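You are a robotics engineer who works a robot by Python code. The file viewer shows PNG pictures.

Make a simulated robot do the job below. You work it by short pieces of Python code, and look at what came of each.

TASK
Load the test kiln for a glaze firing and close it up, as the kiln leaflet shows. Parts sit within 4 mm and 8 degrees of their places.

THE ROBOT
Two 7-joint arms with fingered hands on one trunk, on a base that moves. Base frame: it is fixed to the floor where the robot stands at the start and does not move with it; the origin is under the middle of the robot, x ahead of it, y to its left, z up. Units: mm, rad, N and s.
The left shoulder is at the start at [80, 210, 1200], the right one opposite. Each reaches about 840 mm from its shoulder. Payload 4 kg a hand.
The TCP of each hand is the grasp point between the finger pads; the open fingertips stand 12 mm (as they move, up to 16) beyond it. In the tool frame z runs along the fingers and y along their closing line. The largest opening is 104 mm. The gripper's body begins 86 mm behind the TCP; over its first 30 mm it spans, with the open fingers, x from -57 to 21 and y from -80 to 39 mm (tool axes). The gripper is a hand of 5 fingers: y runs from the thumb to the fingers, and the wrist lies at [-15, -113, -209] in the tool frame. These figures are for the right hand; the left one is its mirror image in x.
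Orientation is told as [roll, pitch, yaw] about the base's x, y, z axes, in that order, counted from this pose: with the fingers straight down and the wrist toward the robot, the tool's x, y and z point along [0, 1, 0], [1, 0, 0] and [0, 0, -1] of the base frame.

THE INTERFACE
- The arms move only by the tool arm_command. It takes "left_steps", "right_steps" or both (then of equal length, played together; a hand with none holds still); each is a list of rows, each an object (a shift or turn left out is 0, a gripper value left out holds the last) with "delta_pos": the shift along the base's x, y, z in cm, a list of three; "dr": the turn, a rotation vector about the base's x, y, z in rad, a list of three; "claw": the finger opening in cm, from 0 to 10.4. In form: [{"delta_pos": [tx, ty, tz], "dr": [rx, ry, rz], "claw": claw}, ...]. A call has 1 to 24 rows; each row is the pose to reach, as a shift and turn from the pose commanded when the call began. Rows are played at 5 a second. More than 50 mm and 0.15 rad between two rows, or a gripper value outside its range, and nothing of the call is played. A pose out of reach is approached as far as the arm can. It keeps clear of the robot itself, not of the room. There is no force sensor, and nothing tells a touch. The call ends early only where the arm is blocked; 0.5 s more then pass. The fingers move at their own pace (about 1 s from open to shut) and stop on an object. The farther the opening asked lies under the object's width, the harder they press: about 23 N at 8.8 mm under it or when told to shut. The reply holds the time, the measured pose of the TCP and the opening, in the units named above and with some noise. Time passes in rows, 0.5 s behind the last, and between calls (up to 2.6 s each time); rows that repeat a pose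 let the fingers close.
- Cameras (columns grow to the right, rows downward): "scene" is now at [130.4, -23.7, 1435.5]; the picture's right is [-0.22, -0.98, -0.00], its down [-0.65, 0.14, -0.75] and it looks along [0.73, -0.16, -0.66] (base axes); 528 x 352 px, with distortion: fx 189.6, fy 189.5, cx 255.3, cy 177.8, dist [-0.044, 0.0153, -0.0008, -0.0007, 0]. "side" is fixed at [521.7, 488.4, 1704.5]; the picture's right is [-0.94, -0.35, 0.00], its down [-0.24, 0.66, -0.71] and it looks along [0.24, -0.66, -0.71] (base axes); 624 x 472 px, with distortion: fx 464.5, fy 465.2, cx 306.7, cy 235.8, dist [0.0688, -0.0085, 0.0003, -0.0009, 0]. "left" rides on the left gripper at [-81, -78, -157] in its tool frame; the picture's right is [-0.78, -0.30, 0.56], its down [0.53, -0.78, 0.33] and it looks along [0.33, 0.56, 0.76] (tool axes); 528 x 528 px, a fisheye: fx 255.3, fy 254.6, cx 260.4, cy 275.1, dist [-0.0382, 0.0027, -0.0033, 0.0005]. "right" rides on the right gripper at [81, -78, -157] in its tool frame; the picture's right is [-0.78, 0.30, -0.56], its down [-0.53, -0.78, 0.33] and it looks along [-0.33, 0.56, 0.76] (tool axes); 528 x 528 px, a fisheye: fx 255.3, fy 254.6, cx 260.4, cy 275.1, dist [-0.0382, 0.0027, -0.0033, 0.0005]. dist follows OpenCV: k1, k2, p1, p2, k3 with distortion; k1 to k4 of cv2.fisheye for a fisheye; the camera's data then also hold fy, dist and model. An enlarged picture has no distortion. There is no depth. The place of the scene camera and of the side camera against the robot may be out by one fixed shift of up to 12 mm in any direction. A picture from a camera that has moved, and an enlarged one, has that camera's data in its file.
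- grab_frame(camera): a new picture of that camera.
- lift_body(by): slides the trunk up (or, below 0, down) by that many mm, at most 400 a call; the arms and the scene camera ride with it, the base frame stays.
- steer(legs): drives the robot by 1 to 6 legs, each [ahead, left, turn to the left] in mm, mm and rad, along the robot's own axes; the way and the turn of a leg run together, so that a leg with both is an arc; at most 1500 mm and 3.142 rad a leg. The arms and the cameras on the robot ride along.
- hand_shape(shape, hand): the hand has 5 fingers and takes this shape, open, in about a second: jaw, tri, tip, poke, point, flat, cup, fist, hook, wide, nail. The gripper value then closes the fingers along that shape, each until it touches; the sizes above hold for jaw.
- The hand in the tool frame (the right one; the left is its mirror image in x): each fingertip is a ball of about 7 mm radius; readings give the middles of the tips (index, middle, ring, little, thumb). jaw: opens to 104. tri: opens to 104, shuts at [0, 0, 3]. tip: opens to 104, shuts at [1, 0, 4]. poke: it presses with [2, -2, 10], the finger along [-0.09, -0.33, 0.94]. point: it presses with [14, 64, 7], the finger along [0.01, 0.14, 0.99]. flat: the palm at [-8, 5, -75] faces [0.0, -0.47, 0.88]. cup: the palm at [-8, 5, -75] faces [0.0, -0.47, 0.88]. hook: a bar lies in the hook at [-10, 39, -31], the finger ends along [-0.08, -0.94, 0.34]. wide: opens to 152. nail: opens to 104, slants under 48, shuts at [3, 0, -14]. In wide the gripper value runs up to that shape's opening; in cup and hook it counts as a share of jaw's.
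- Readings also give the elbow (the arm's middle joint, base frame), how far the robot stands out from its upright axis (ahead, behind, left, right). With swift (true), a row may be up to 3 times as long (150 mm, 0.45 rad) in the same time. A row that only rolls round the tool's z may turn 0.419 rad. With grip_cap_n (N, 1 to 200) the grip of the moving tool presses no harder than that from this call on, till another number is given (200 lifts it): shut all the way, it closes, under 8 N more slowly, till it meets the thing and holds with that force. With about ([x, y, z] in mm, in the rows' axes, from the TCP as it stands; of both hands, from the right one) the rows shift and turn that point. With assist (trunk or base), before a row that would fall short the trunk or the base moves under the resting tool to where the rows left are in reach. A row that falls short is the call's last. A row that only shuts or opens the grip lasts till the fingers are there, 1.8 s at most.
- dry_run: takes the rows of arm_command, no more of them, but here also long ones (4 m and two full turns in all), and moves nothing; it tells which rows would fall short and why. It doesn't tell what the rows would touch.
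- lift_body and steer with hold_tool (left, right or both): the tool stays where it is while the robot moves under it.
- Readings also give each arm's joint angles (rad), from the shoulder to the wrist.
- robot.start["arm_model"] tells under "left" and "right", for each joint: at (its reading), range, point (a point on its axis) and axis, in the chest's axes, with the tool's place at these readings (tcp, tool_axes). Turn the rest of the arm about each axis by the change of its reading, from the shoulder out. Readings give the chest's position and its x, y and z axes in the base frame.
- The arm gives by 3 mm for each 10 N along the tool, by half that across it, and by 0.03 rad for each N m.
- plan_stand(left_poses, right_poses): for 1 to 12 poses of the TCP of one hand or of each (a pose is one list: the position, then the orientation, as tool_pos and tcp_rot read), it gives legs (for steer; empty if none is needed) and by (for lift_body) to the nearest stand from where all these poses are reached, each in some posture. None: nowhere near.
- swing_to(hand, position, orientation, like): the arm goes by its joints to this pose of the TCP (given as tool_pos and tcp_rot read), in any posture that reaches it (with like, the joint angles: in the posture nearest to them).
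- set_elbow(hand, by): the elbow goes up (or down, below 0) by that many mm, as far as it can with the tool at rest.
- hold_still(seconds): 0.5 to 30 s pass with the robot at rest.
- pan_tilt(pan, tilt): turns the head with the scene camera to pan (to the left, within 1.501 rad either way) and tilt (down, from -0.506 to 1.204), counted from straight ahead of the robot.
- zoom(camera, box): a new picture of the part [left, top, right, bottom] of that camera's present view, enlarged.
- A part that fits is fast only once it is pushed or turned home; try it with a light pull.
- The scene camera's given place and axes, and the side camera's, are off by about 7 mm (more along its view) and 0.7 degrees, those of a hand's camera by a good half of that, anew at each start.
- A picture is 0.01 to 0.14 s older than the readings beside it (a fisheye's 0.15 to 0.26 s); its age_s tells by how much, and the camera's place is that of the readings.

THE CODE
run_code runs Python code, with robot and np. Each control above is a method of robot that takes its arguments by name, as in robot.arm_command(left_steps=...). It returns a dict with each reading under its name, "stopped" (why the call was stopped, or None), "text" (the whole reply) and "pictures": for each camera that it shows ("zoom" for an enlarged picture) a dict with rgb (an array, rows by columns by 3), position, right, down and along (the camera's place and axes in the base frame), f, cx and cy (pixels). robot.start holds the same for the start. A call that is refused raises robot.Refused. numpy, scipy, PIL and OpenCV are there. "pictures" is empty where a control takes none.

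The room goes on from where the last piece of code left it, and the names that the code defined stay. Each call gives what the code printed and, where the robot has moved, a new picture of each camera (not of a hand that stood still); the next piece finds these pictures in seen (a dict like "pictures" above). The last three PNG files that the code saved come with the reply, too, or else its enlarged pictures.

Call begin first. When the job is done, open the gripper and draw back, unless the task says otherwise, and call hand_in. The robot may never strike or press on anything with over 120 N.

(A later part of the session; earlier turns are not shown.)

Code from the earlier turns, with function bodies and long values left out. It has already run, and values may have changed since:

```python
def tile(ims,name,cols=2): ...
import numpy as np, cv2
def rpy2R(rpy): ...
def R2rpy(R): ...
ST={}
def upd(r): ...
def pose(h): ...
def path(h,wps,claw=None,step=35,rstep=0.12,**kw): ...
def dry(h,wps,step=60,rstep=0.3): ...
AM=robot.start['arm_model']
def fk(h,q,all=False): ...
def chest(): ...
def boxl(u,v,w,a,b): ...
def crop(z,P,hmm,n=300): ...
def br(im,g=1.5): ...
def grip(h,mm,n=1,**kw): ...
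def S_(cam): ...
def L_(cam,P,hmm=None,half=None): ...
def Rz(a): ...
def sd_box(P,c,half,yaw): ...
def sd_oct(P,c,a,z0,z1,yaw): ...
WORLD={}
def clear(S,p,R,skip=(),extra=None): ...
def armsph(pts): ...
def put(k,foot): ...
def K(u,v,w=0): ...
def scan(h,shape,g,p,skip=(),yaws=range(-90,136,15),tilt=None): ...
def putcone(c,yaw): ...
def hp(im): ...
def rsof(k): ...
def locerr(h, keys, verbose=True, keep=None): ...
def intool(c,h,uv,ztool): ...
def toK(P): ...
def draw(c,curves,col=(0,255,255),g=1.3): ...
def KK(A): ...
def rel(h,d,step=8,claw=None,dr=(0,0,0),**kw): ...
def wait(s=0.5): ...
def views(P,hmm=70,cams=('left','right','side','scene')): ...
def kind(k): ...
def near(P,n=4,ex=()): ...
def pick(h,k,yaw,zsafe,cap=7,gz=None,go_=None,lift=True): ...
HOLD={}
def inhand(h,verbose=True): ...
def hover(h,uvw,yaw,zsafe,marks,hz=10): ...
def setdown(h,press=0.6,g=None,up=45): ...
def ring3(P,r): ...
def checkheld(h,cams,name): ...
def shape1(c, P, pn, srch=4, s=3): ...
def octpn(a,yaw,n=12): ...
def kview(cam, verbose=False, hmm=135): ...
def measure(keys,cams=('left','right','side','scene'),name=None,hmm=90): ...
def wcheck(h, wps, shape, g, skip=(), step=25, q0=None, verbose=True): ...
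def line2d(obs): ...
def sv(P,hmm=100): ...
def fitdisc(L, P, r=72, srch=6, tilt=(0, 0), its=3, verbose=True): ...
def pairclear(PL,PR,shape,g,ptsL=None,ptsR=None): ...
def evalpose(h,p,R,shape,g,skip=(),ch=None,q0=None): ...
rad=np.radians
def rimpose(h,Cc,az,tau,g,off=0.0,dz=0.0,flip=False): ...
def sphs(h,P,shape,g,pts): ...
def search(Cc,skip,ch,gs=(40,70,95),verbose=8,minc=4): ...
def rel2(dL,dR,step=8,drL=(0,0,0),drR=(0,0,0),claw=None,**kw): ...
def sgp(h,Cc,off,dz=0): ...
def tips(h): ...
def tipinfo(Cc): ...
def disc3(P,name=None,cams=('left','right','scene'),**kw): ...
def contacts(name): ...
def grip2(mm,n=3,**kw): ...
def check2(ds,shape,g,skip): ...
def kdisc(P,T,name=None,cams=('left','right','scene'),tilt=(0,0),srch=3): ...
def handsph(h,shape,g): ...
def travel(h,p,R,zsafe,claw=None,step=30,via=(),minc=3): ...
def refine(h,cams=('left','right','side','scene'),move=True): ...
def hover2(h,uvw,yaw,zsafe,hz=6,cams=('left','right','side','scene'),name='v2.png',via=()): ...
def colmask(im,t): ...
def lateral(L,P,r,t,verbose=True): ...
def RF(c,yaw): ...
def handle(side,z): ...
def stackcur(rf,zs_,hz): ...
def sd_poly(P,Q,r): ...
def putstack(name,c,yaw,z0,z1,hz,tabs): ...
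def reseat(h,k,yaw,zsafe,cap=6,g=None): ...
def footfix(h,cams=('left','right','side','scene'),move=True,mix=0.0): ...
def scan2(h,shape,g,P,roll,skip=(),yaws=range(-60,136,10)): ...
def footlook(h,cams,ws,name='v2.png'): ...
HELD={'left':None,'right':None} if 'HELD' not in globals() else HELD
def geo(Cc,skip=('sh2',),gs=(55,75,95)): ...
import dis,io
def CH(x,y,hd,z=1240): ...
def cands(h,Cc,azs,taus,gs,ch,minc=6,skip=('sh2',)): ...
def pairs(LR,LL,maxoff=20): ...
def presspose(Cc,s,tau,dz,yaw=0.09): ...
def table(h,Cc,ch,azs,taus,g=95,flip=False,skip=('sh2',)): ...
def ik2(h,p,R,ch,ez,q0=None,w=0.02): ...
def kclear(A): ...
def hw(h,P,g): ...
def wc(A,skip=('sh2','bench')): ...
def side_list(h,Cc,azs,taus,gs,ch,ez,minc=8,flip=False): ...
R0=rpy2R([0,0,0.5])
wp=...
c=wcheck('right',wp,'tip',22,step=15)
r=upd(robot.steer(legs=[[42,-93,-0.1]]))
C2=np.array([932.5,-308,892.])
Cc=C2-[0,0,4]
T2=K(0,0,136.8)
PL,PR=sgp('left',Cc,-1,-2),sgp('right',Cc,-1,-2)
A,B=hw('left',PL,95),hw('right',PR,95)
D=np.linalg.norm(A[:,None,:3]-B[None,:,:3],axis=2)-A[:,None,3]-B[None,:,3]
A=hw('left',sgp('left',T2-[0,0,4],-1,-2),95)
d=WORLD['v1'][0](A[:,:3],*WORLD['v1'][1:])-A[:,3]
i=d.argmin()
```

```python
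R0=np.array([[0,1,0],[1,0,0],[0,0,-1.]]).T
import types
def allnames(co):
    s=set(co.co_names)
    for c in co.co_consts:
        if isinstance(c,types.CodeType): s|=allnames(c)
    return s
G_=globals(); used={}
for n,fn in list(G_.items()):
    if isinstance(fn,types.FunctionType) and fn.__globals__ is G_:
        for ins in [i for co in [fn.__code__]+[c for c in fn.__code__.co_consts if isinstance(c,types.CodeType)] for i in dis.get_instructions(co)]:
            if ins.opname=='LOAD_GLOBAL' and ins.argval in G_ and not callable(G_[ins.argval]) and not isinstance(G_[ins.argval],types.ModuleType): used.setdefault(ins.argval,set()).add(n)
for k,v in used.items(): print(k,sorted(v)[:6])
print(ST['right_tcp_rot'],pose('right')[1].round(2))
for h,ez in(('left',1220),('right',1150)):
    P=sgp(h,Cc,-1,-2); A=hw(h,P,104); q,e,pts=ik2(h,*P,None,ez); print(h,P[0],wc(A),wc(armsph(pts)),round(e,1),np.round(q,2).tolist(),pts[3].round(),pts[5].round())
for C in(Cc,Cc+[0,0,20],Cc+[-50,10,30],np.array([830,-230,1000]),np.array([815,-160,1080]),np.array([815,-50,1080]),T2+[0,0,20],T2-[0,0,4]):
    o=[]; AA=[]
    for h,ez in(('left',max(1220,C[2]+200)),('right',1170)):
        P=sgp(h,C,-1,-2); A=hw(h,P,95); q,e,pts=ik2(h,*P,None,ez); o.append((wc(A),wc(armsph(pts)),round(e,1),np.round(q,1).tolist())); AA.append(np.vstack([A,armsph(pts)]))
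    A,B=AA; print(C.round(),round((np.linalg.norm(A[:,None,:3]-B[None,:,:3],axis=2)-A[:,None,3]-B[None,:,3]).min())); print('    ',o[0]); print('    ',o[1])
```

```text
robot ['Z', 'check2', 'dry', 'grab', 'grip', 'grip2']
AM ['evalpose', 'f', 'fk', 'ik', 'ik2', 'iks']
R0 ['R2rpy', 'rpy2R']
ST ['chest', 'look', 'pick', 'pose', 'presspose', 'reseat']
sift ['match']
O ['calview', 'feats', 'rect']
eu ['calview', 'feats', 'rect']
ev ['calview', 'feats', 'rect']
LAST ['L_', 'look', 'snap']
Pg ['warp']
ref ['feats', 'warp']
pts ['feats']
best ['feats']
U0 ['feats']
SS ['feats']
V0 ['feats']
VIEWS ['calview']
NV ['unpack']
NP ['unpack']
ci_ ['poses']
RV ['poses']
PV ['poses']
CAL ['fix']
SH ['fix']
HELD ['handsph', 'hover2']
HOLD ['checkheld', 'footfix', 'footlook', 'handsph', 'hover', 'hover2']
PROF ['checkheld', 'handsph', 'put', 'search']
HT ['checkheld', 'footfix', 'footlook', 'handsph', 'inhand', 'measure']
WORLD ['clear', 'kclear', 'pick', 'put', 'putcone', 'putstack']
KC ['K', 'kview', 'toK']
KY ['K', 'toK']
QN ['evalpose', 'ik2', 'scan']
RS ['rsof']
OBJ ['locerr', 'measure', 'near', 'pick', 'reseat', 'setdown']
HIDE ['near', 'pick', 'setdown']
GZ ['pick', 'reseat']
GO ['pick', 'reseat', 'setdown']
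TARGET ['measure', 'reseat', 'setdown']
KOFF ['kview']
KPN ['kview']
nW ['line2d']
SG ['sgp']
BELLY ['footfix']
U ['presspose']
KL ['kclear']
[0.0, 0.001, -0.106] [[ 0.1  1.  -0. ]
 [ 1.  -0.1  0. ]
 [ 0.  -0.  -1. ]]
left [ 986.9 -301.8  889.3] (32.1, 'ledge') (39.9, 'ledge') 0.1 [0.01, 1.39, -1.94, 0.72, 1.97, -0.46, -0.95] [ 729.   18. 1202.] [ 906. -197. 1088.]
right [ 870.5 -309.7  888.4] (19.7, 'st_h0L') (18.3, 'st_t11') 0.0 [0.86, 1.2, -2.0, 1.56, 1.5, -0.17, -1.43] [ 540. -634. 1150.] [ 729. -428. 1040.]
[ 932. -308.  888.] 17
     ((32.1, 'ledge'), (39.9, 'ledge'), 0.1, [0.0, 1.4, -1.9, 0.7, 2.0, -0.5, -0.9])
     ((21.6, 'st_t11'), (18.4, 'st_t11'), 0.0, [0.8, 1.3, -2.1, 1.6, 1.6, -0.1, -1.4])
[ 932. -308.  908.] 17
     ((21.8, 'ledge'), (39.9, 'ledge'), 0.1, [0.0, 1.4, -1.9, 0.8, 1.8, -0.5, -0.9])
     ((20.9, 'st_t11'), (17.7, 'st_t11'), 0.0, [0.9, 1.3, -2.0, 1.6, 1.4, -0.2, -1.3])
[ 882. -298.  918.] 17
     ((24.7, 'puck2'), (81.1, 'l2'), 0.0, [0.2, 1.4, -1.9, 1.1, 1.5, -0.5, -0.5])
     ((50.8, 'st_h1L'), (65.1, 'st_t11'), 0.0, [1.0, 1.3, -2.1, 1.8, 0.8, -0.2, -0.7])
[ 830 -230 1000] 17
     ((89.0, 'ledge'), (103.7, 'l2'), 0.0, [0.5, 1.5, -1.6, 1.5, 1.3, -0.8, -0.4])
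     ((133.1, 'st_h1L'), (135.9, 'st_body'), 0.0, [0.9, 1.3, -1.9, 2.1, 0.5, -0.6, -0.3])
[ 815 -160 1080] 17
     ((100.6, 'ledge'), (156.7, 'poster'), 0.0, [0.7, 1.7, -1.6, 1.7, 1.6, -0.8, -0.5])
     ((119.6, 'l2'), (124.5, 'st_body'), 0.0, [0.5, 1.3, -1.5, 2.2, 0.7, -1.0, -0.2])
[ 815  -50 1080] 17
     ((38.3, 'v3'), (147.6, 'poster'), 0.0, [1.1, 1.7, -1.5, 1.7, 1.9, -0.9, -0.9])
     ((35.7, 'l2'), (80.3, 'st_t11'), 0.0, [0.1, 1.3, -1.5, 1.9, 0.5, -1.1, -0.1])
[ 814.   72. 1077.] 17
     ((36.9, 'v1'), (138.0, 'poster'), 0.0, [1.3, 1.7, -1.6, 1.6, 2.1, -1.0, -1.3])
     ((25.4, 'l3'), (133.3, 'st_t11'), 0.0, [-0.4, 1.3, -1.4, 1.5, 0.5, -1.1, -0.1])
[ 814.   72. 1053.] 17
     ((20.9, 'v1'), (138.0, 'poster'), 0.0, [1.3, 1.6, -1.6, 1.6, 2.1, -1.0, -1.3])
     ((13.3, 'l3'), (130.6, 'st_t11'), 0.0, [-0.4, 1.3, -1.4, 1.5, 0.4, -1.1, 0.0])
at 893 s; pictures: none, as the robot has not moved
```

```python
SG={'right':(rad(-181),rad(48),90,True),'left':(rad(5),rad(-22),95,False)}
PL,PR=sgp('left',Cc,-1,-2),sgp('right',Cc,-1,-2); print('pair',pairclear(PL,PR,'tip',95),wc(hw('left',PL,104)),wc(hw('right',PR,104)))
wp=[(np.array([740,-250,1100.]),rpy2R([0,0,0.8])),(np.array([780,-270,1030.]),rpy2R([-0.4,0,1.4])),(PR[0]+[-60,15,60],PR[1])]
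t=dry('right',wp); print(t[:80]); c=wcheck('right',wp,'tip',104,step=15)
if c>15 and 'every row' in t:
    path('right',wp,step=25); wait(); print(pose('right')[0]-wp[-1][0],ST['right_joint angles'],ST['right_elbow'],ST['chest position'])
```

```text
pair 17.5 (27.5, 'ledge') (23.0, 'st_h0L')
every row is in reach
right fingertips at the last pose, as now bent (base frame
clearance (51.9, 'st_h1L', [811.0, -291.0, 948.0]) joint margin 0.3 q [1.04, 1.08, -1.87, 1.92, 0.82, -0.49, -0.84] elbow [ 486. -644. 1116.]
[-1.4  0.6  0.7] [1.058, 1.072, -1.876, 1.943, 0.791, -0.501, -0.833] [484.3, -645.4, 1109.7] [334.9, -178.4, 1249.0]
at 900 s; pictures: scene, right, side
```

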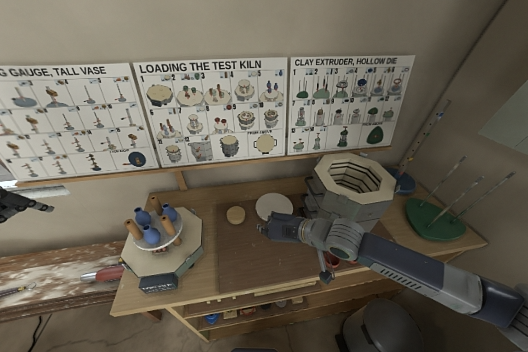

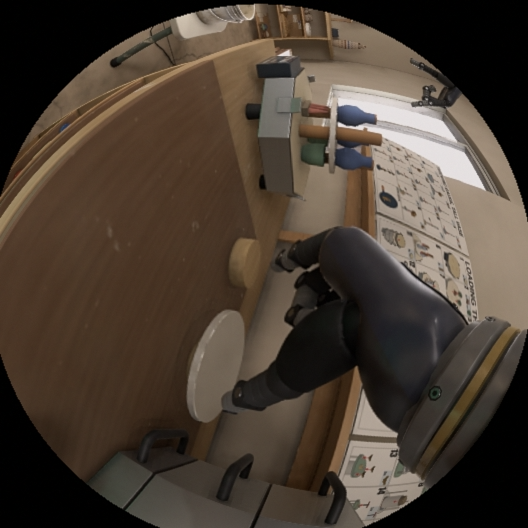

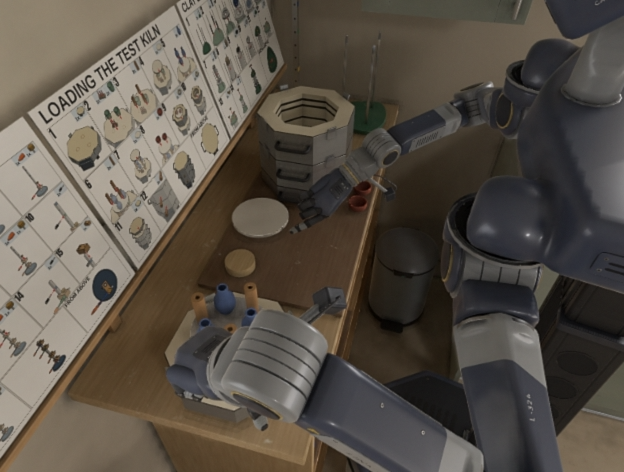

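```python
wp=[(np.array([700,150,1170.]),rpy2R([0,0,-0.6])),(np.array([740,-40,1170.]),rpy2R([0.1,0,-1.0])),(np.array([880,-240,1120.]),rpy2R([0.25,0,-1.4]))]
t=dry('left',wp); print(t[:80]); c=wcheck('left',wp,'tip',104,step=15)
def armnow(h):
    q=np.array(ST[h+'_joint angles']); P_,T_,pts,ax=fk(h,q,all=True); cp,cR=chest(); return armsph(np.array(pts)@cR.T+cp)
def both(g=104):
    A=np.vstack([hw('left',pose('left'),g),armnow('left')]); B=np.vstack([hw('right',pose('right'),g),armnow('right')])
    print('pair',round((np.linalg.norm(A[:,None,:3]-B[None,:,:3],axis=2)-A[:,None,3]-B[None,:,3]).min()),'L',wc(A),kclear(A),'R',wc(B),'elbows',ST['left_elbow'],ST['right_elbow'],'chest',ST['chest position'][2])
if c>15 and 'every row' in t:
    path('left',wp,step=30); wait(); print(pose('left')[0]-wp[-1][0],ST['left_joint angles']); both()
    wp=[(np.array([930,-285,990.]),PL[1]),(PL[0]+[-25,0,45],PL[1]),(PL[0]+[5,0,25],PL[1]),(PL[0]+[5,0,0],PL[1])]
    t=dry('left',wp); print(t[:80]); c=wcheck('left',wp,'tip',104,step=15,skip=('sh2',))
```

```text
every row is in reach
left fingertips at the last pose, as now bent (base frame)
clearance (96.5, 'poster', [880.0, -240.0, 1120.0]) joint margin 0.04 q [0.4, 1.6, -1.32, 1.41, 1.54, -1.14, -0.37] elbow [ 712.  134. 1251.]
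[ 0.6 -0.4 -1.3] [0.401, 1.543, -1.26, 1.44, 1.475, -1.189, -0.36]
pair 118 L (95.6, 'poster') (135.0, 'l3') R (52.4, 'st_h1L') elbows [712.6, 130.1, 1235.5] [484.2, -647.3, 1115.2] chest 1251.3
every row is in reach
left fingertips at the last pose, as now bent (base frame)
clearance (12.6, 'ledge', [992.0, -304.0, 914.0]) joint margin 0.61 q [-0.01, 1.18, -1.34, 0.64, 1.45, -0.7, -1.03] elbow [ 711.   17. 1134.]
at 909 s; pictures: scene, left, side
```

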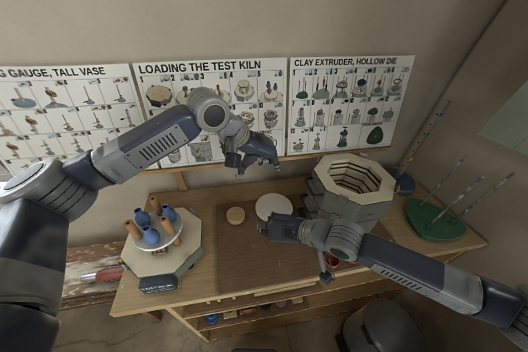

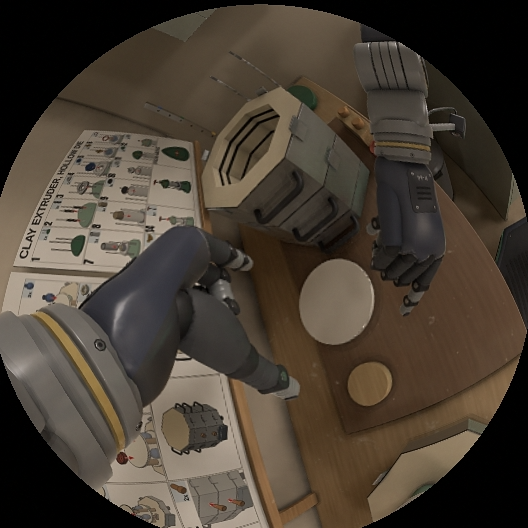

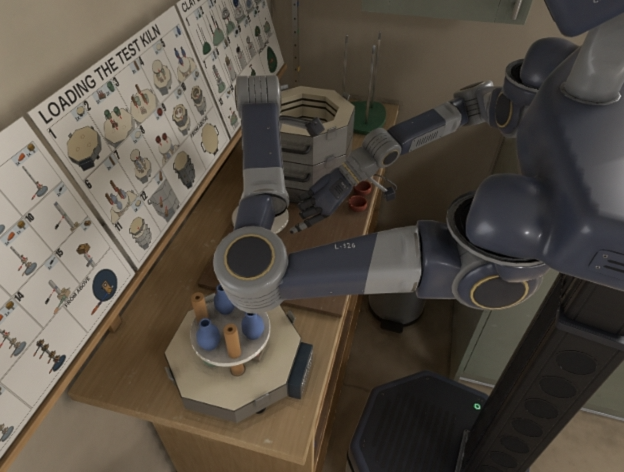

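```python
path('left',[(np.array([905,-265,1050.]),PL[1])],step=20); wait(); both()
r=upd(robot.set_elbow(hand='left',by=50)); wait(); both(); print(ST['left_joint angles'])
path('left',[(np.array([930,-285,990.]),PL[1])],step=15); wait(); both()
wp=[(PL[0]+[-25,0,45],PL[1]),(PL[0]+[-10,0,18],PL[1]),(PL[0]+[4,0,12],PL[1]),(PL[0]+[4,0,0],PL[1])]
t=dry('left',wp); print(t[:80]); c=wcheck('left',wp,'tip',104,step=10,skip=('sh2',))
x=disc3(C2,'v1.png',cams=('left','right','scene'))
```

```text
pair 98 L (57.1, 'st_h2L') (103.0, 'l3') R (52.4, 'st_h1L') elbows [714.7, 118.4, 1204.6] [481.2, -645.6, 1112.4] chest 1253.1
pair 98 L (56.1, 'st_h2L') (144.0, 'l2') R (52.3, 'st_h1L') elbows [715.8, 120.9, 1250.3] [485.9, -647.3, 1114.0] chest 1250.3
[0.37, 1.569, -1.56, 1.405, 1.47, -0.846, -0.449]
pair 50 L (41.9, 'st_h2L') (108.0, 'l2') R (52.2, 'st_h1L') elbows [725.6, 95.6, 1227.8] [484.4, -643.8, 1112.0] chest 1246.9
every row is in reach
left fingertips at the last pose, as now bent (base frame)
clearance (19.4, 'ledge', [991.0, -304.0, 901.0]) joint margin 0.64 q [0.02, 1.26, -1.57, 0.67, 1.66, -0.63, -1.01] elbow [ 721.   22. 1156.]
disc [ 930.8 -307.7  892.7] slopes [0.003, 0.0] inliers 235 of 327
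at 917 s; pictures: scene, left, side, v1.png
```

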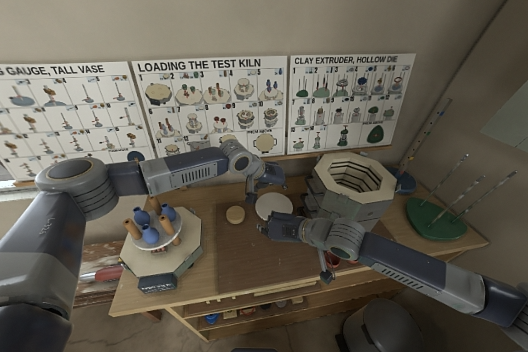

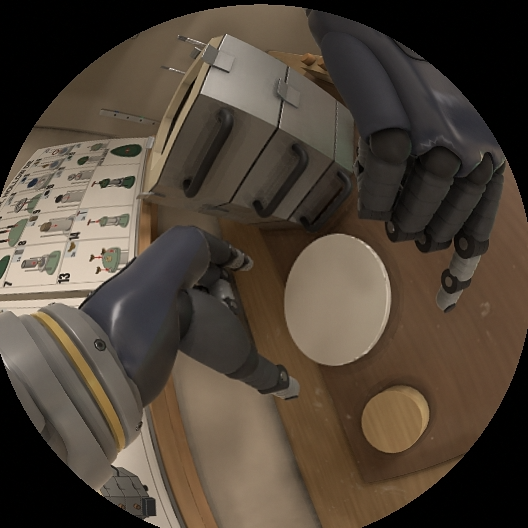

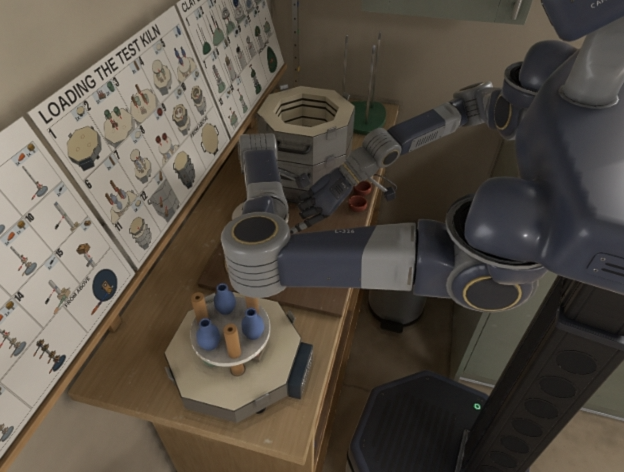

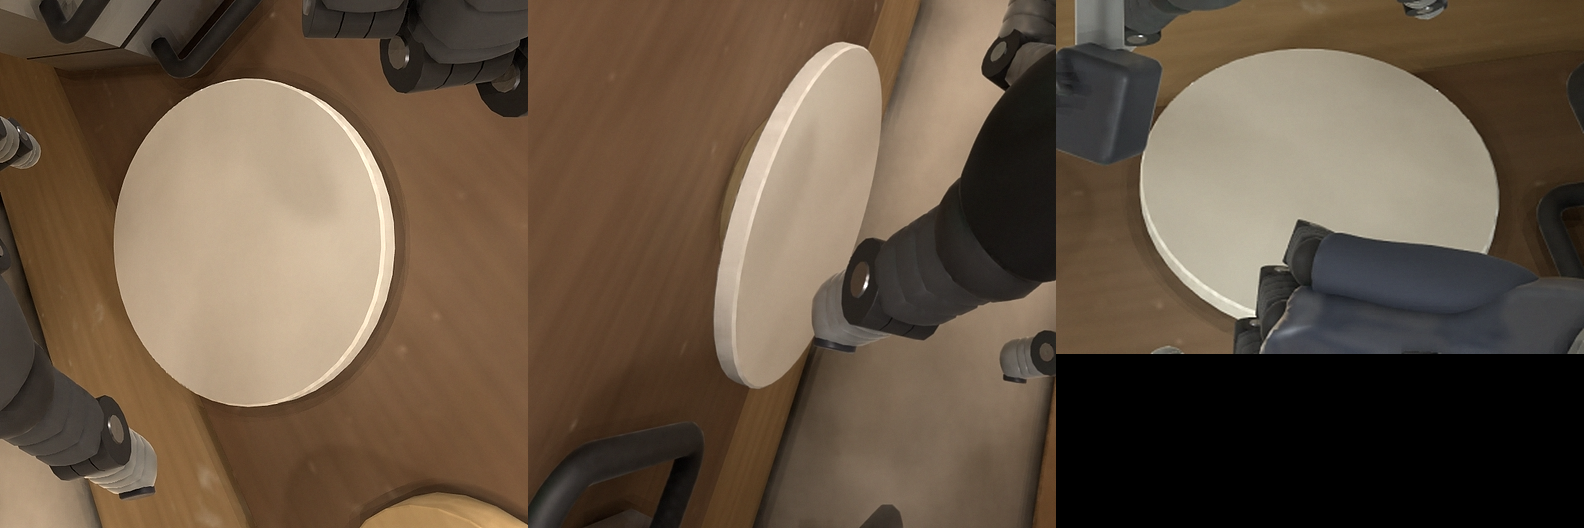

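```python
C2=np.array([931.8,-307.8,892.]); Cc=C2-[0,0,4]
PL,PR=sgp('left',Cc,-1,-1.5),sgp('right',Cc,-1,-2)
path('left',[(PL[0]+[-25,0,45],PL[1])],step=12); wait(); both()
path('left',[(PL[0]+[-8,0,20],PL[1]),(PL[0]+[5,0,14],PL[1])],step=8); wait(); both(); tipinfo(Cc)
path('left',[(PL[0]+[5,0,0],PL[1])],step=4); wait()
wp=[(PR[0]+[-45,5,10],PR[1]),(PR[0]+[-14,0,0],PR[1])]
t=dry('right',wp); print(t[:80]); c=wcheck('right',wp,'tip',104,step=10,skip=('sh2',))
if c>10:
    path('right',wp,step=10); wait(); both(); tipinfo(Cc)
x=disc3(C2,'v1.png',cams=('left','right','scene'))
```

```text
pair 8 L (31.8, 'ledge') (75.0, 'l2') R (52.2, 'st_h1L') elbows [726.4, 52.9, 1193.3] [481.7, -647.2, 1113.4] chest 1250.9
pair 9 L (18.2, 'ledge') (53.0, 'l2') R (52.2, 'st_h1L') elbows [719.1, 28.7, 1166.2] [481.7, -647.2, 1113.4] chest 1250.9
left r [84.2 85.1] dz [12.6 13.2] az [-37.6  48.5] tool [[0.0, 57.0, 2.5], [0.6, -58.5, 2.5]] tcp [ 992.2 -302.5  903.1]
right r [140.6 130.9] dz [59.7 60.1] az [ 148.6 -160.2] tool [[-0.1, 58.0, 1.6], [0.1, -59.5, 0.5]] tcp [ 809.4 -292.6  948.6]
every row is in reach
right fingertips at the last pose, as now bent (base frame
clearance (24.4, 'st_h0L', [857.0, -306.0, 888.0]) joint margin 0.58 q [0.91, 1.13, -1.98, 1.64, 0.93, -0.23, -0.91] elbow [ 526. -637. 1131.]
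pair 19 L (22.7, 'ledge') (44.0, 'l2') R (25.8, 'st_h0L') elbows [717.5, 27.3, 1155.1] [521.7, -636.5, 1127.9] chest 1250.9
left r [84.8 83.4] dz [-0.2 -0.4] az [-39.5  47.2] tool [[0.0, 57.0, 2.5], [0.6, -58.5, 2.5]] tcp [ 991.7 -305.   889.9]
right r [94.6 94.3] dz [-0.1  0.3] az [ 139.9 -143.2] tool [[-0.1, 58.0, 1.6], [0.1, -59.5, 0.5]] tcp [ 857.1 -304.8  888.8]
disc [ 931.5 -307.8  892.2] slopes [0.006, 0.0] inliers 161 of 232
at 930 s; pictures: scene, right, left, side, v1.png
```

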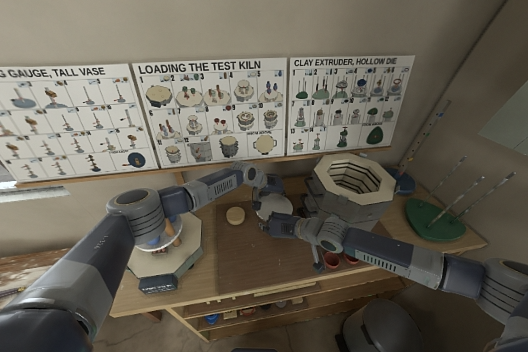

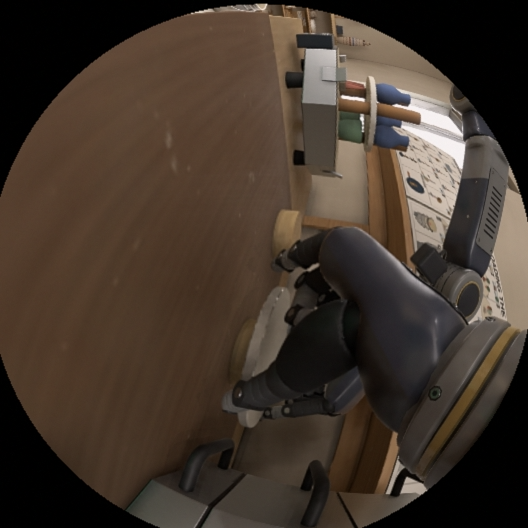

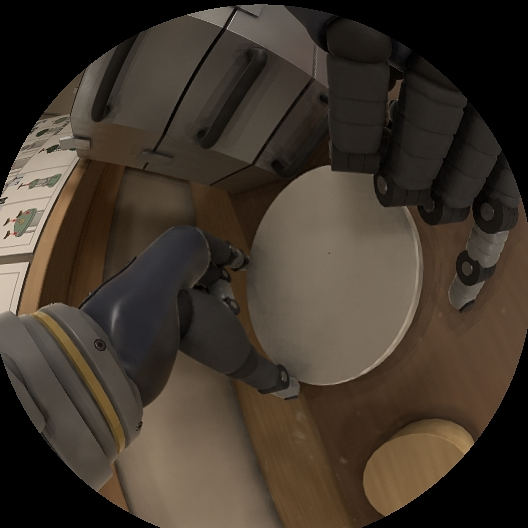

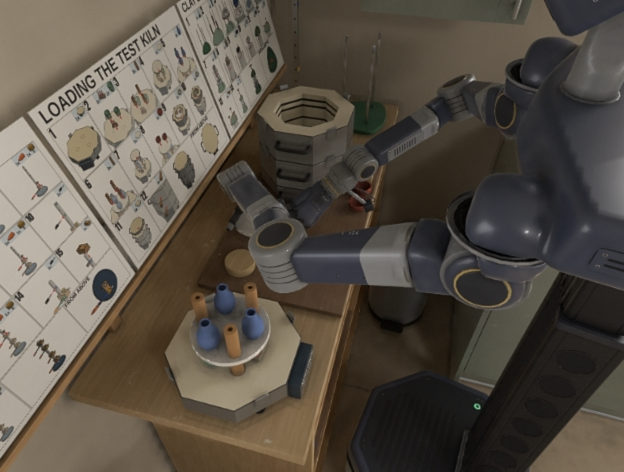

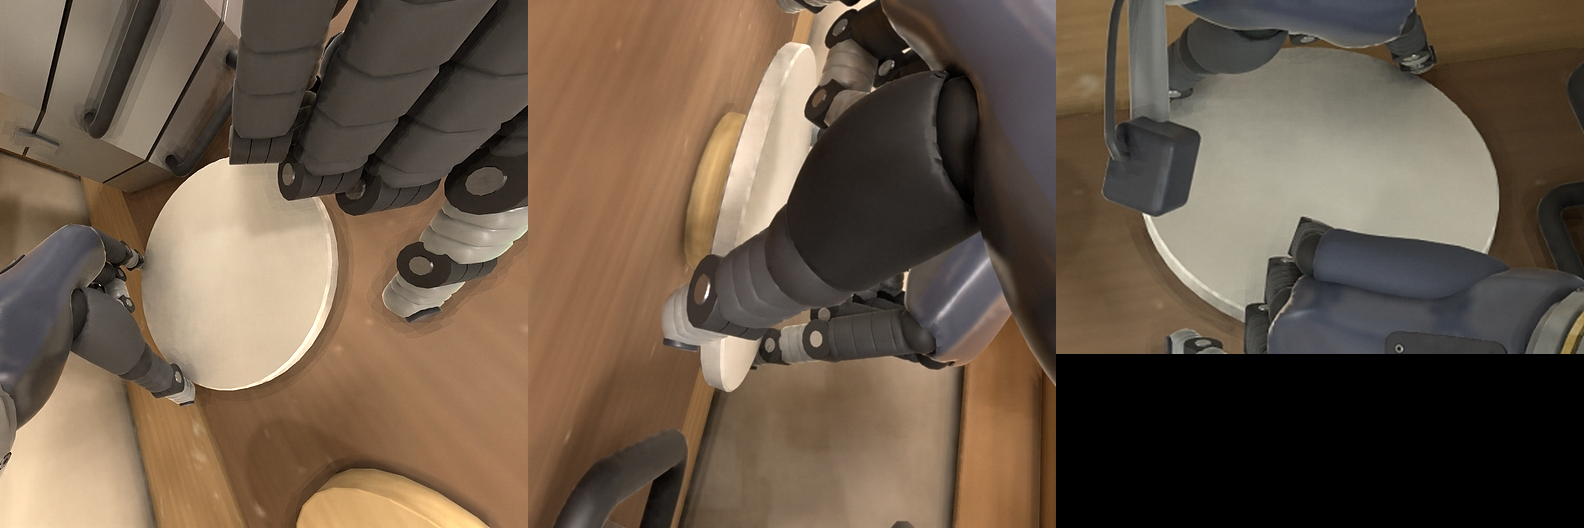

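```python
dL=PL[0]-pose('left')[0]; dR=PR[0]-pose('right')[0]; dL[2]=-0.7; dR[2]=-1.0; print(dL,dR)
rel2(dL,dR,step=3); wait(); tipinfo(Cc)
grip2(0,5,grip_cap_n=6); wait(); tipinfo(Cc); print(ST['left_finger_gap'],ST['right_finger_gap'])
x=disc3(C2,None,cams=('left','side','scene'))
ims=[]
for cam in('left','right','scene'): S_(cam)
for h,cams in(('left',('left','scene')),('right',('left','right'))):
    for T in tips(h):
        for cam in cams: ims.append(br(crop(L_(cam,T,30),T,25,330)))
tile(ims,'v1.png',4)
```

```text
[-5.3  1.5 -0.7] [13.6 -1.4 -1. ]
left r [79.7 82.6] dz [-1.   0.1] az [-41.4  52.2] tool [[0.1, 57.8, 2.6], [1.1, -60.6, 1.4]] tcp [ 985.8 -303.   889.2]
right r [83.5 84.2] dz [-0.4 -0. ] az [ 134.2 -136.8] tool [[-0.1, 58.0, 1.6], [0.1, -59.5, 0.5]] tcp [ 871.2 -305.9  888.5]
left r [76.4 77.7] dz [0.1 0.5] az [-35.9  47. ] tool [[1.1, 50.1, 4.0], [1.0, -52.0, 3.2]] tcp [ 987.  -302.9  891.2]
right r [78.2 77.9] dz [-2.9 -3.6] az [ 137.4 -142.1] tool [[-0.2, 50.0, 4.3], [1.3, -50.8, 2.9]] tcp [ 870.  -304.8  887.6]
90.2 88.3
disc [ 932.4 -307.8  891.9] slopes [0.007, -0.025] inliers 87 of 169
at 936 s; pictures: scene, right, left, side, v1.png
```

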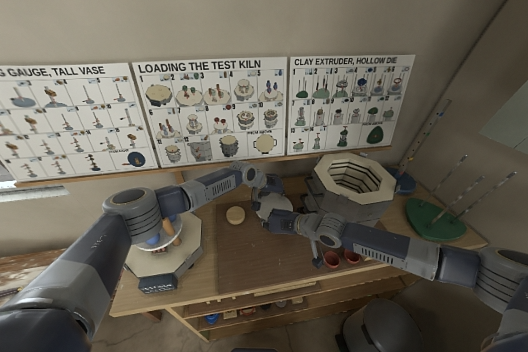

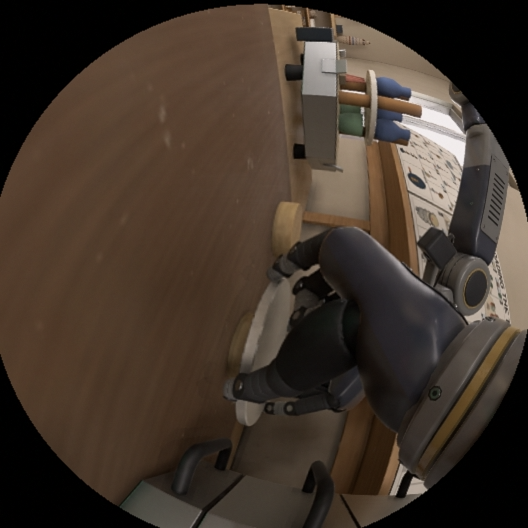

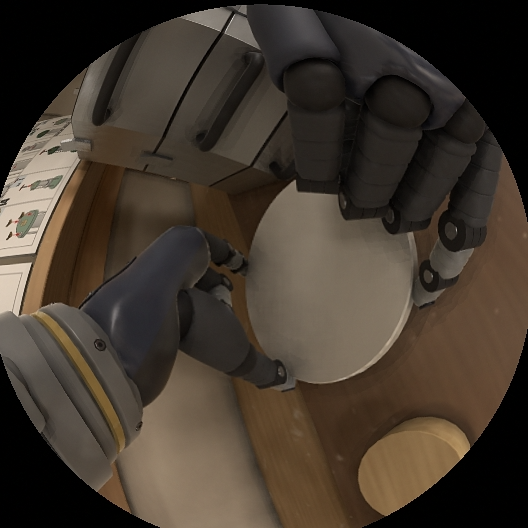

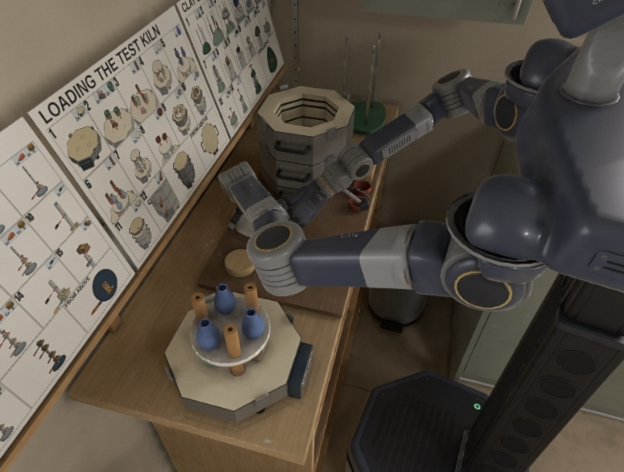

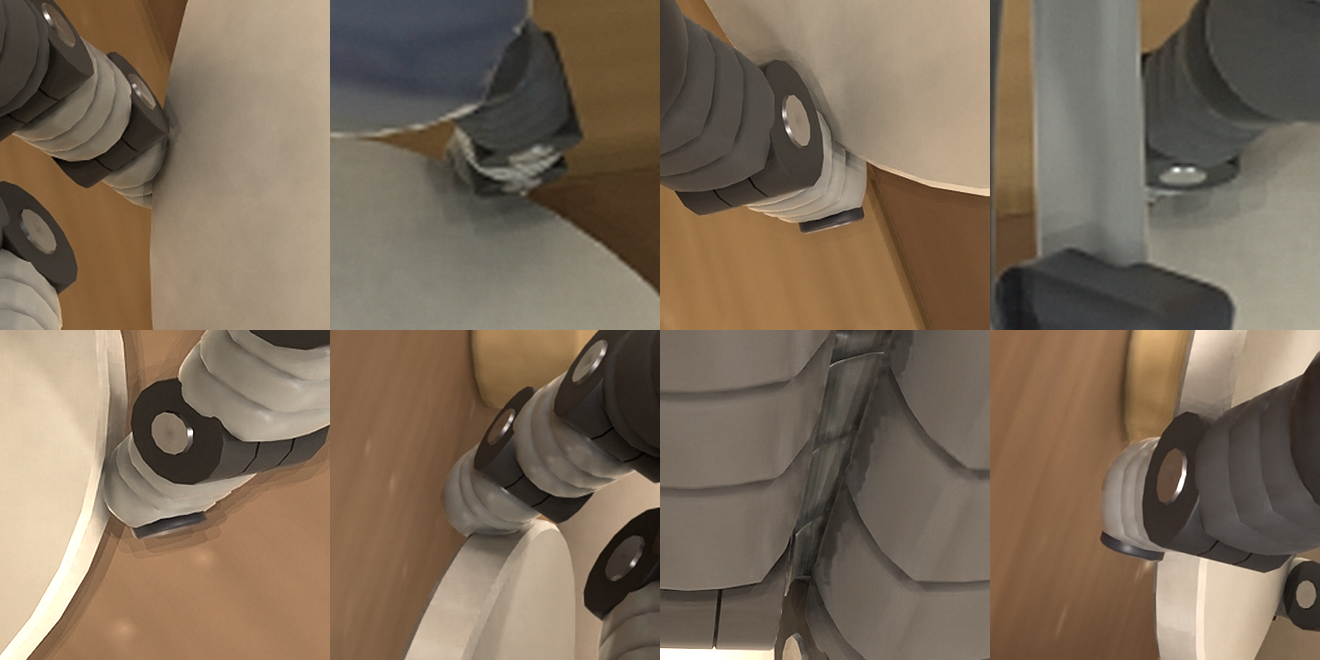

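```python
rel2([0,0,6],[0,0,6],step=1.5); wait(1); tipinfo(Cc+[0,0,6]); print(ST['left_finger_gap'],ST['right_finger_gap'])
x=disc3(C2+[0,0,5],'v1.png',cams=('left','right','scene'),srch=4); both(90)
```

```text
left r [75.6 78.5] dz [-1.6 -1.9] az [-33.8  45.8] tool [[1.0, 48.8, 4.3], [1.2, -49.8, 4.4]] tcp [ 988.  -301.4  895.9]
right r [78.2 78.7] dz [-6.4 -5.8] az [ 138.2 -141.3] tool [[1.5, 49.6, 4.2], [1.6, -51.8, 2.9]] tcp [ 870.4 -305.2  891.4]
90.5 88.4
disc [ 928.7 -308.   894.4] slopes [-0.029, -0.007] inliers 165 of 218
pair 21 L (24.4, 'ledge') (44.0, 'l2') R (31.5, 'st_h0L') elbows [719.4, 33.2, 1155.7] [535.7, -633.0, 1136.5] chest 1248.9
at 938 s; pictures: scene, right, left, side, v1.png
```

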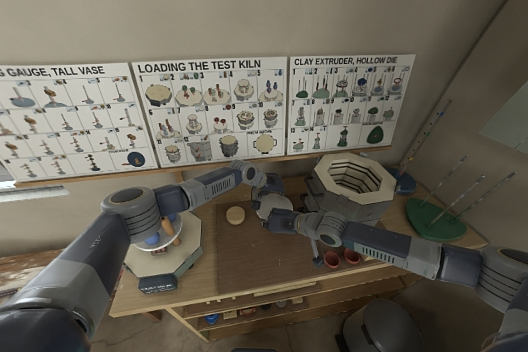

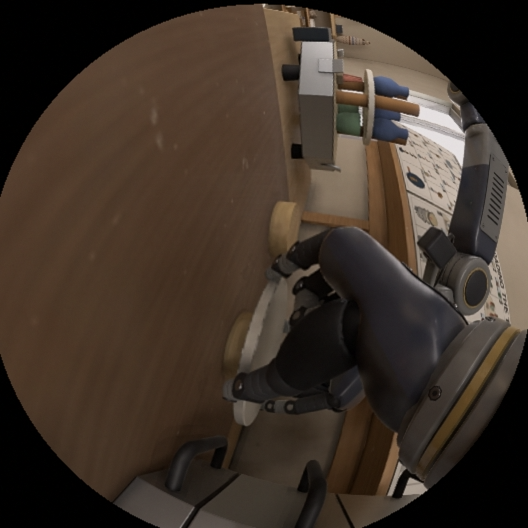

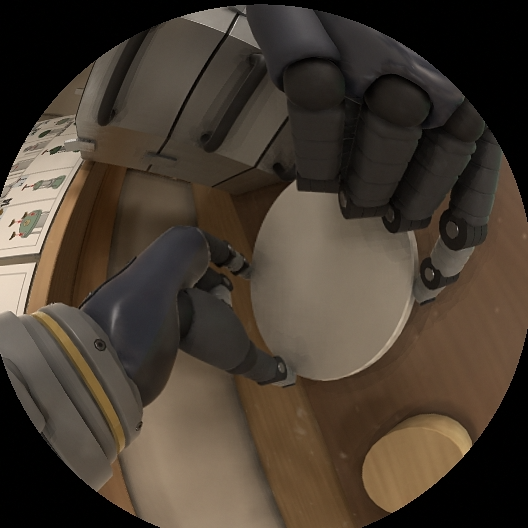

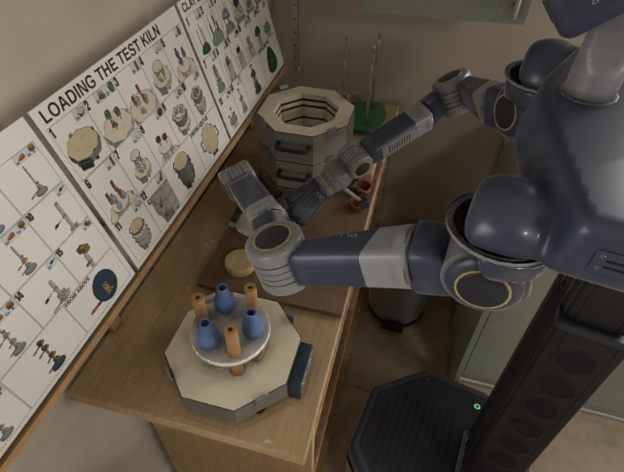

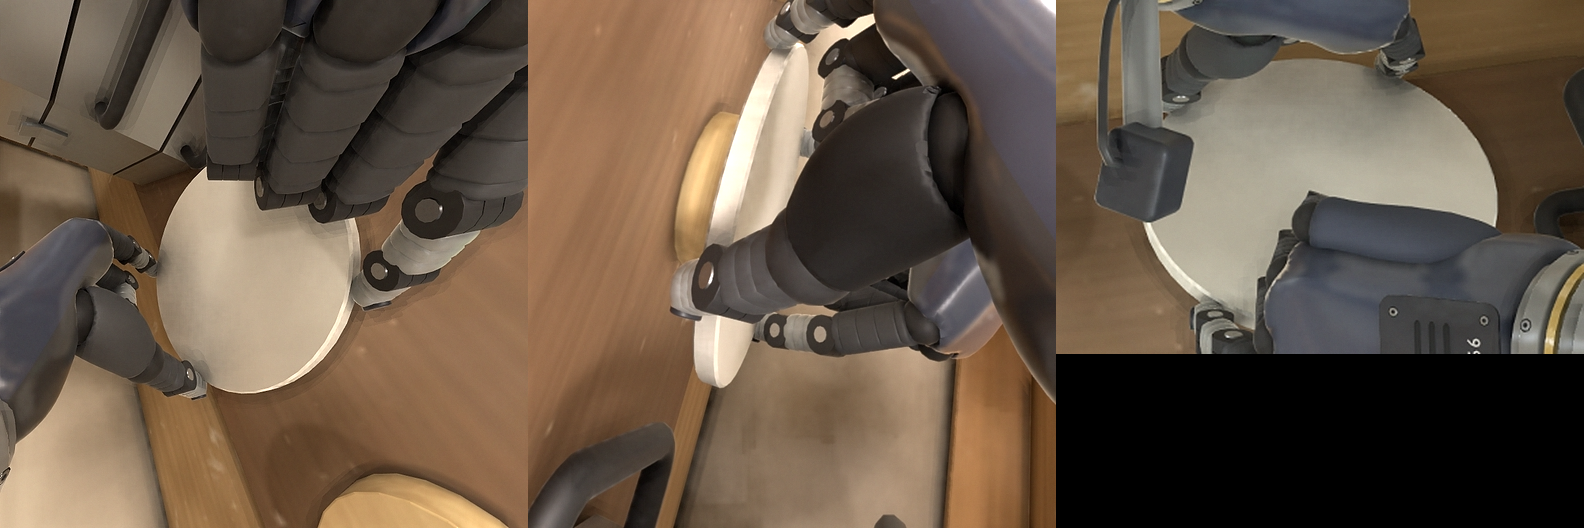

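```python
rel2([0,0,-2.5],[0,0,-5.5],step=1.5); wait(); grip2(0,2,grip_cap_n=2); grip2(104,4); wait(); tipinfo(Cc)
x=disc3(C2,None,cams=('left','right','scene'),srch=4)
def side_list(h,Cc,azs,taus,gs,ch,ez,minc=8,flip=False):
    L=[]; rg=np.array(AM[h]['range'])
    for g in gs:
      for az in azs:
        for tau in taus:
            P=rimpose(h,Cc,rad(az),rad(tau),g,-1,-2,flip); A=hw(h,P,min(104,g+12)); c=min(wc(A),wc(A+[0,0,10,0]))
            if c[0]<minc: continue
            q,e,pts=ik2(h,*P,ch,ez); mg=np.min(np.r_[q-rg[:,0],rg[:,1]-q])
            if e>0.6 or mg<0.2 or q[3]<0.6: continue
            Ar=armsph(pts); ca=wc(Ar)
            L.append((c,az,tau,g,ca,round(mg,2),round(q[3],2),np.vstack([A,Ar])))
    return L
for sh in[(-24,5),(-18,17),(-10,22)]:
    C=C2+[sh[0],sh[1],-4]
    LR=side_list('right',C,range(-178,-153,4),(42,48,54),(90,),None,1140,flip=True); LL=side_list('left',C,range(10,51,5),(-6,-2,2,6,10,14),(90,100),None,1210)
    out=[]
    for a in LR:
        for b in LL:
            o=abs(b[1]-a[1]-180)
            if o>24: continue
            A,B=a[-1],b[-1]; dd=(np.linalg.norm(A[:,None,:3]-B[None,:,:3],axis=2)-A[:,None,3]-B[None,:,3]).min()
            out.append((round(min(a[0][0],b[0][0],a[4][0],b[4][0],dd+4,14)-0.2*o+0.6*b[2],1),a[:7],b[:7],round(dd)))
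    out.sort(key=lambda r:-r[0]); print(sh,len(LR),len(LL))
    for r in out[:6]: print('  ',r)
```

```text
left r [78.7 81. ] dz [2.5 2. ] az [-42.4  52.8] tool [[-1.2, 58.6, 1.8], [-1.1, -59.3, 1.9]] tcp [ 985.8 -302.4  892.4]
right r [80.6 84.1] dz [-2.1  0.2] az [ 135.8 -136.7] tool [[0.5, 54.1, 3.3], [-0.3, -59.9, 0.8]] tcp [ 870.9 -305.6  888.5]
disc [ 930.1 -307.9  892.6] slopes [0.005, -0.001] inliers 170 of 212
(-24, 5) 7 67
   (11.4, ((23.0, 'st_h0L'), -174, 48, 90, (25.9, 'st_t11'), 0.57, 1.62), ((14.6, 'puck2'), 25, 2, 100, (14.2, 'ledge'), 0.65, 0.69), 60)
   (11.4, ((18.5, 'b1'), -174, 54, 90, (40.8, 'st_t01'), 0.5, 1.63), ((14.6, 'puck2'), 25, 2, 100, (14.2, 'ledge'), 0.65, 0.69), 68)
   (11.3, ((23.0, 'st_h0L'), -174, 48, 90, (25.9, 'st_t11'), 0.57, 1.62), ((14.1, 'puck2'), 30, 6, 100, (12.5, 'ledge'), 0.62, 0.7), 66)
   (11.3, ((18.5, 'b1'), -174, 54, 90, (40.8, 'st_t01'), 0.5, 1.63), ((14.1, 'puck2'), 30, 6, 100, (12.5, 'ledge'), 0.62, 0.7), 70)
   (11.1, ((14.0, 'st_t11'), -170, 48, 90, (11.5, 'st_t11'), 0.59, 1.58), ((14.1, 'puck2'), 30, 6, 100, (12.5, 'ledge'), 0.62, 0.7), 70)
   (10.8, ((15.3, 'st_t11'), -174, 42, 90, (12.0, 'st_t11'), 0.64, 1.59), ((14.1, 'puck2'), 30, 6, 100, (12.5, 'ledge'), 0.62, 0.7), 60)
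(-18, 17) 8 62
   (9.9, ((18.3, 'st_t11'), -174, 42, 90, (15.0, 'st_t11'), 0.65, 1.57), ((13.5, 'puck1'), 30, 2, 100, (18.8, 'ledge'), 0.73, 0.77), 49)
   (9.9, ((30.0, 'st_t11'), -174, 48, 90, (27.4, 'st_t11'), 0.58, 1.6), ((13.5, 'puck1'), 30, 2, 100, (18.8, 'ledge'), 0.73, 0.77), 55)
   (9.9, ((22.0, 'b1'), -174, 54, 90, (40.9, 'st_t01'), 0.51, 1.62), ((13.5, 'puck1'), 30, 2, 100, (18.8, 'ledge'), 0.73, 0.77), 63)
   (9.6, ((18.3, 'st_t11'), -174, 42, 90, (15.0, 'st_t11'), 0.65, 1.57), ((13.2, 'puck1'), 30, 2, 90, (14.5, 'ledge'), 0.71, 0.74), 51)
   (9.6, ((30.0, 'st_t11'), -174, 48, 90, (27.4, 'st_t11'), 0.58, 1.6), ((13.2, 'puck1'), 30, 2, 90, (14.5, 'ledge'), 0.71, 0.74), 58)
   (9.6, ((22.0, 'b1'), -174, 54, 90, (40.9, 'st_t01'), 0.51, 1.62), ((13.2, 'puck1'), 30, 2, 90, (14.5, 'ledge'), 0.71, 0.74), 66)
(-10, 22) 8 13
   (7.7, ((27.1, 'st_t11'), -174, 48, 90, (24.4, 'st_t11'), 0.6, 1.57), ((14.3, 'ledge'), 25, -2, 100, (12.7, 'ledge'), 0.68, 0.72), 49)
   (7.7, ((21.7, 'b1'), -174, 54, 90, (37.2, 'st_t01'), 0.52, 1.59), ((14.3, 'ledge'), 25, -2, 100, (12.7, 'ledge'), 0.68, 0.72), 56)
   (7.6, ((27.1, 'st_t11'), -174, 48, 90, (24.4, 'st_t11'), 0.6, 1.57), ((15.5, 'ledge'), 20, -6, 100, (16.1, 'ledge'), 0.62, 0.72), 43)
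   (7.6, ((21.7, 'b1'), -174, 54, 90, (37.2, 'st_t01'), 0.52, 1.59), ((15.5, 'ledge'), 20, -6, 100, (16.1, 'ledge'), 0.62, 0.72), 50)
   (7.1, ((15.4, 'st_t11'), -174, 42, 90, (12.1, 'st_t11'), 0.67, 1.54), ((14.3, 'ledge'), 25, -2, 100, (12.7, 'ledge'), 0.68, 0.72), 43)
   (6.9, ((30.3, 'st_t11'), -178, 42, 90, (27.0, 'st_t11'), 0.65, 1.58), ((14.3, 'ledge'), 25, -2, 100, (12.7, 'ledge'), 0.68, 0.72), 40)
at 948 s; pictures: scene, right, left, side, 2218_zoom.png, 2220_zoom.png, 2222_zoom.png
```

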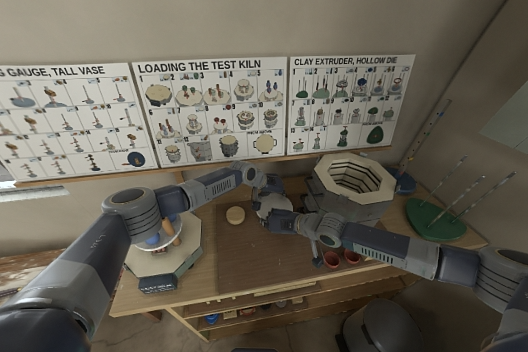

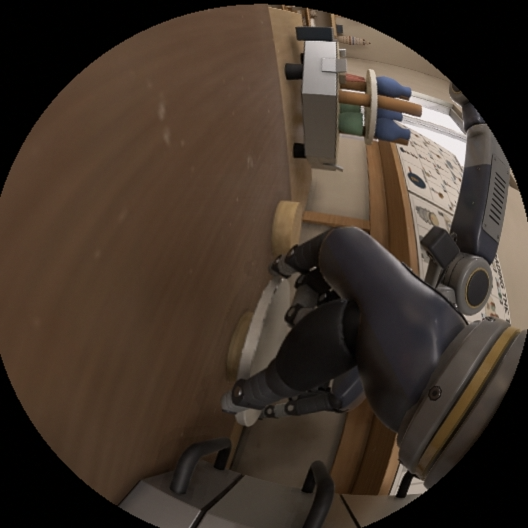

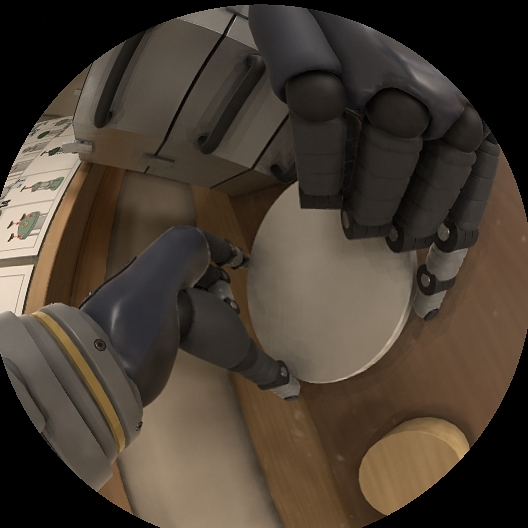

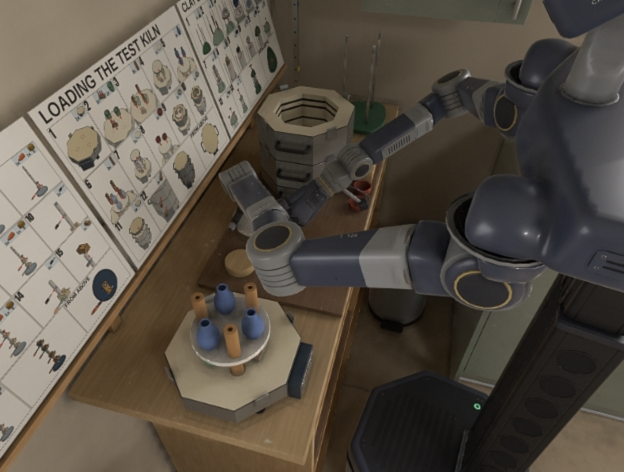

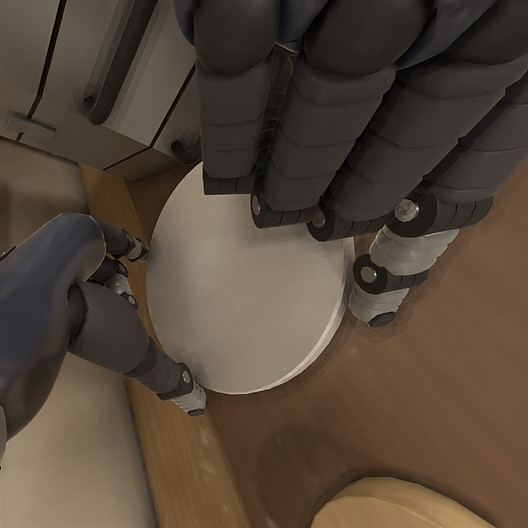

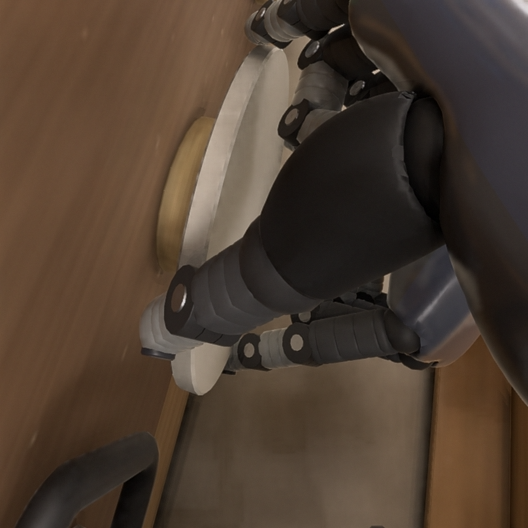

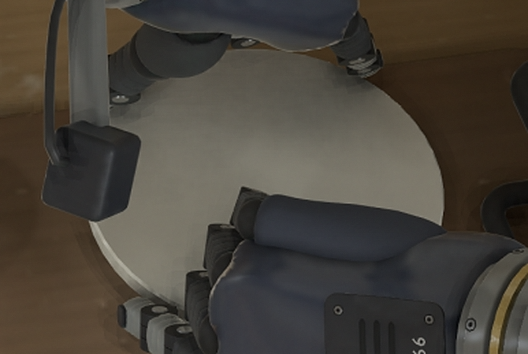

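```python
print(ST['right_fingertips'],ST['right_finger_gap'],ST['right_shape'],ST['right_tcp_rot'])
rel('right',[-32,3,0],step=6); wait(); print(ST['right_fingertips'],ST['right_finger_gap'])
grip('right',104,3,grip_cap_n=20); wait(); print(ST['right_fingertips'],ST['right_finger_gap']); both()
```

```text
[[0.5, 54.1, 3.3], [-7.5, -4.0, -46.1], [-25.2, -6.6, -55.1], [-36.2, -8.7, -62.4], [-0.3, -59.9, 0.8]] 95.0 tip [-0.839, 0.0, 1.552]
[[0.5, 54.1, 3.3], [-7.5, -4.0, -46.1], [-25.2, -6.6, -55.1], [-36.2, -8.7, -62.4], [-0.3, -59.9, 0.8]] 95.0
[[0.5, 54.1, 3.3], [-7.5, -4.0, -46.1], [-25.2, -6.6, -55.1], [-36.2, -8.7, -62.4], [-0.3, -59.9, 0.8]] 95.0
pair 25 L (27.8, 'ledge') (44.0, 'l2') R (28.7, 'st_h0L') elbows [719.7, 32.7, 1155.7] [504.9, -637.6, 1112.9] chest 1249.1
at 953 s; pictures: scene, right, side
```

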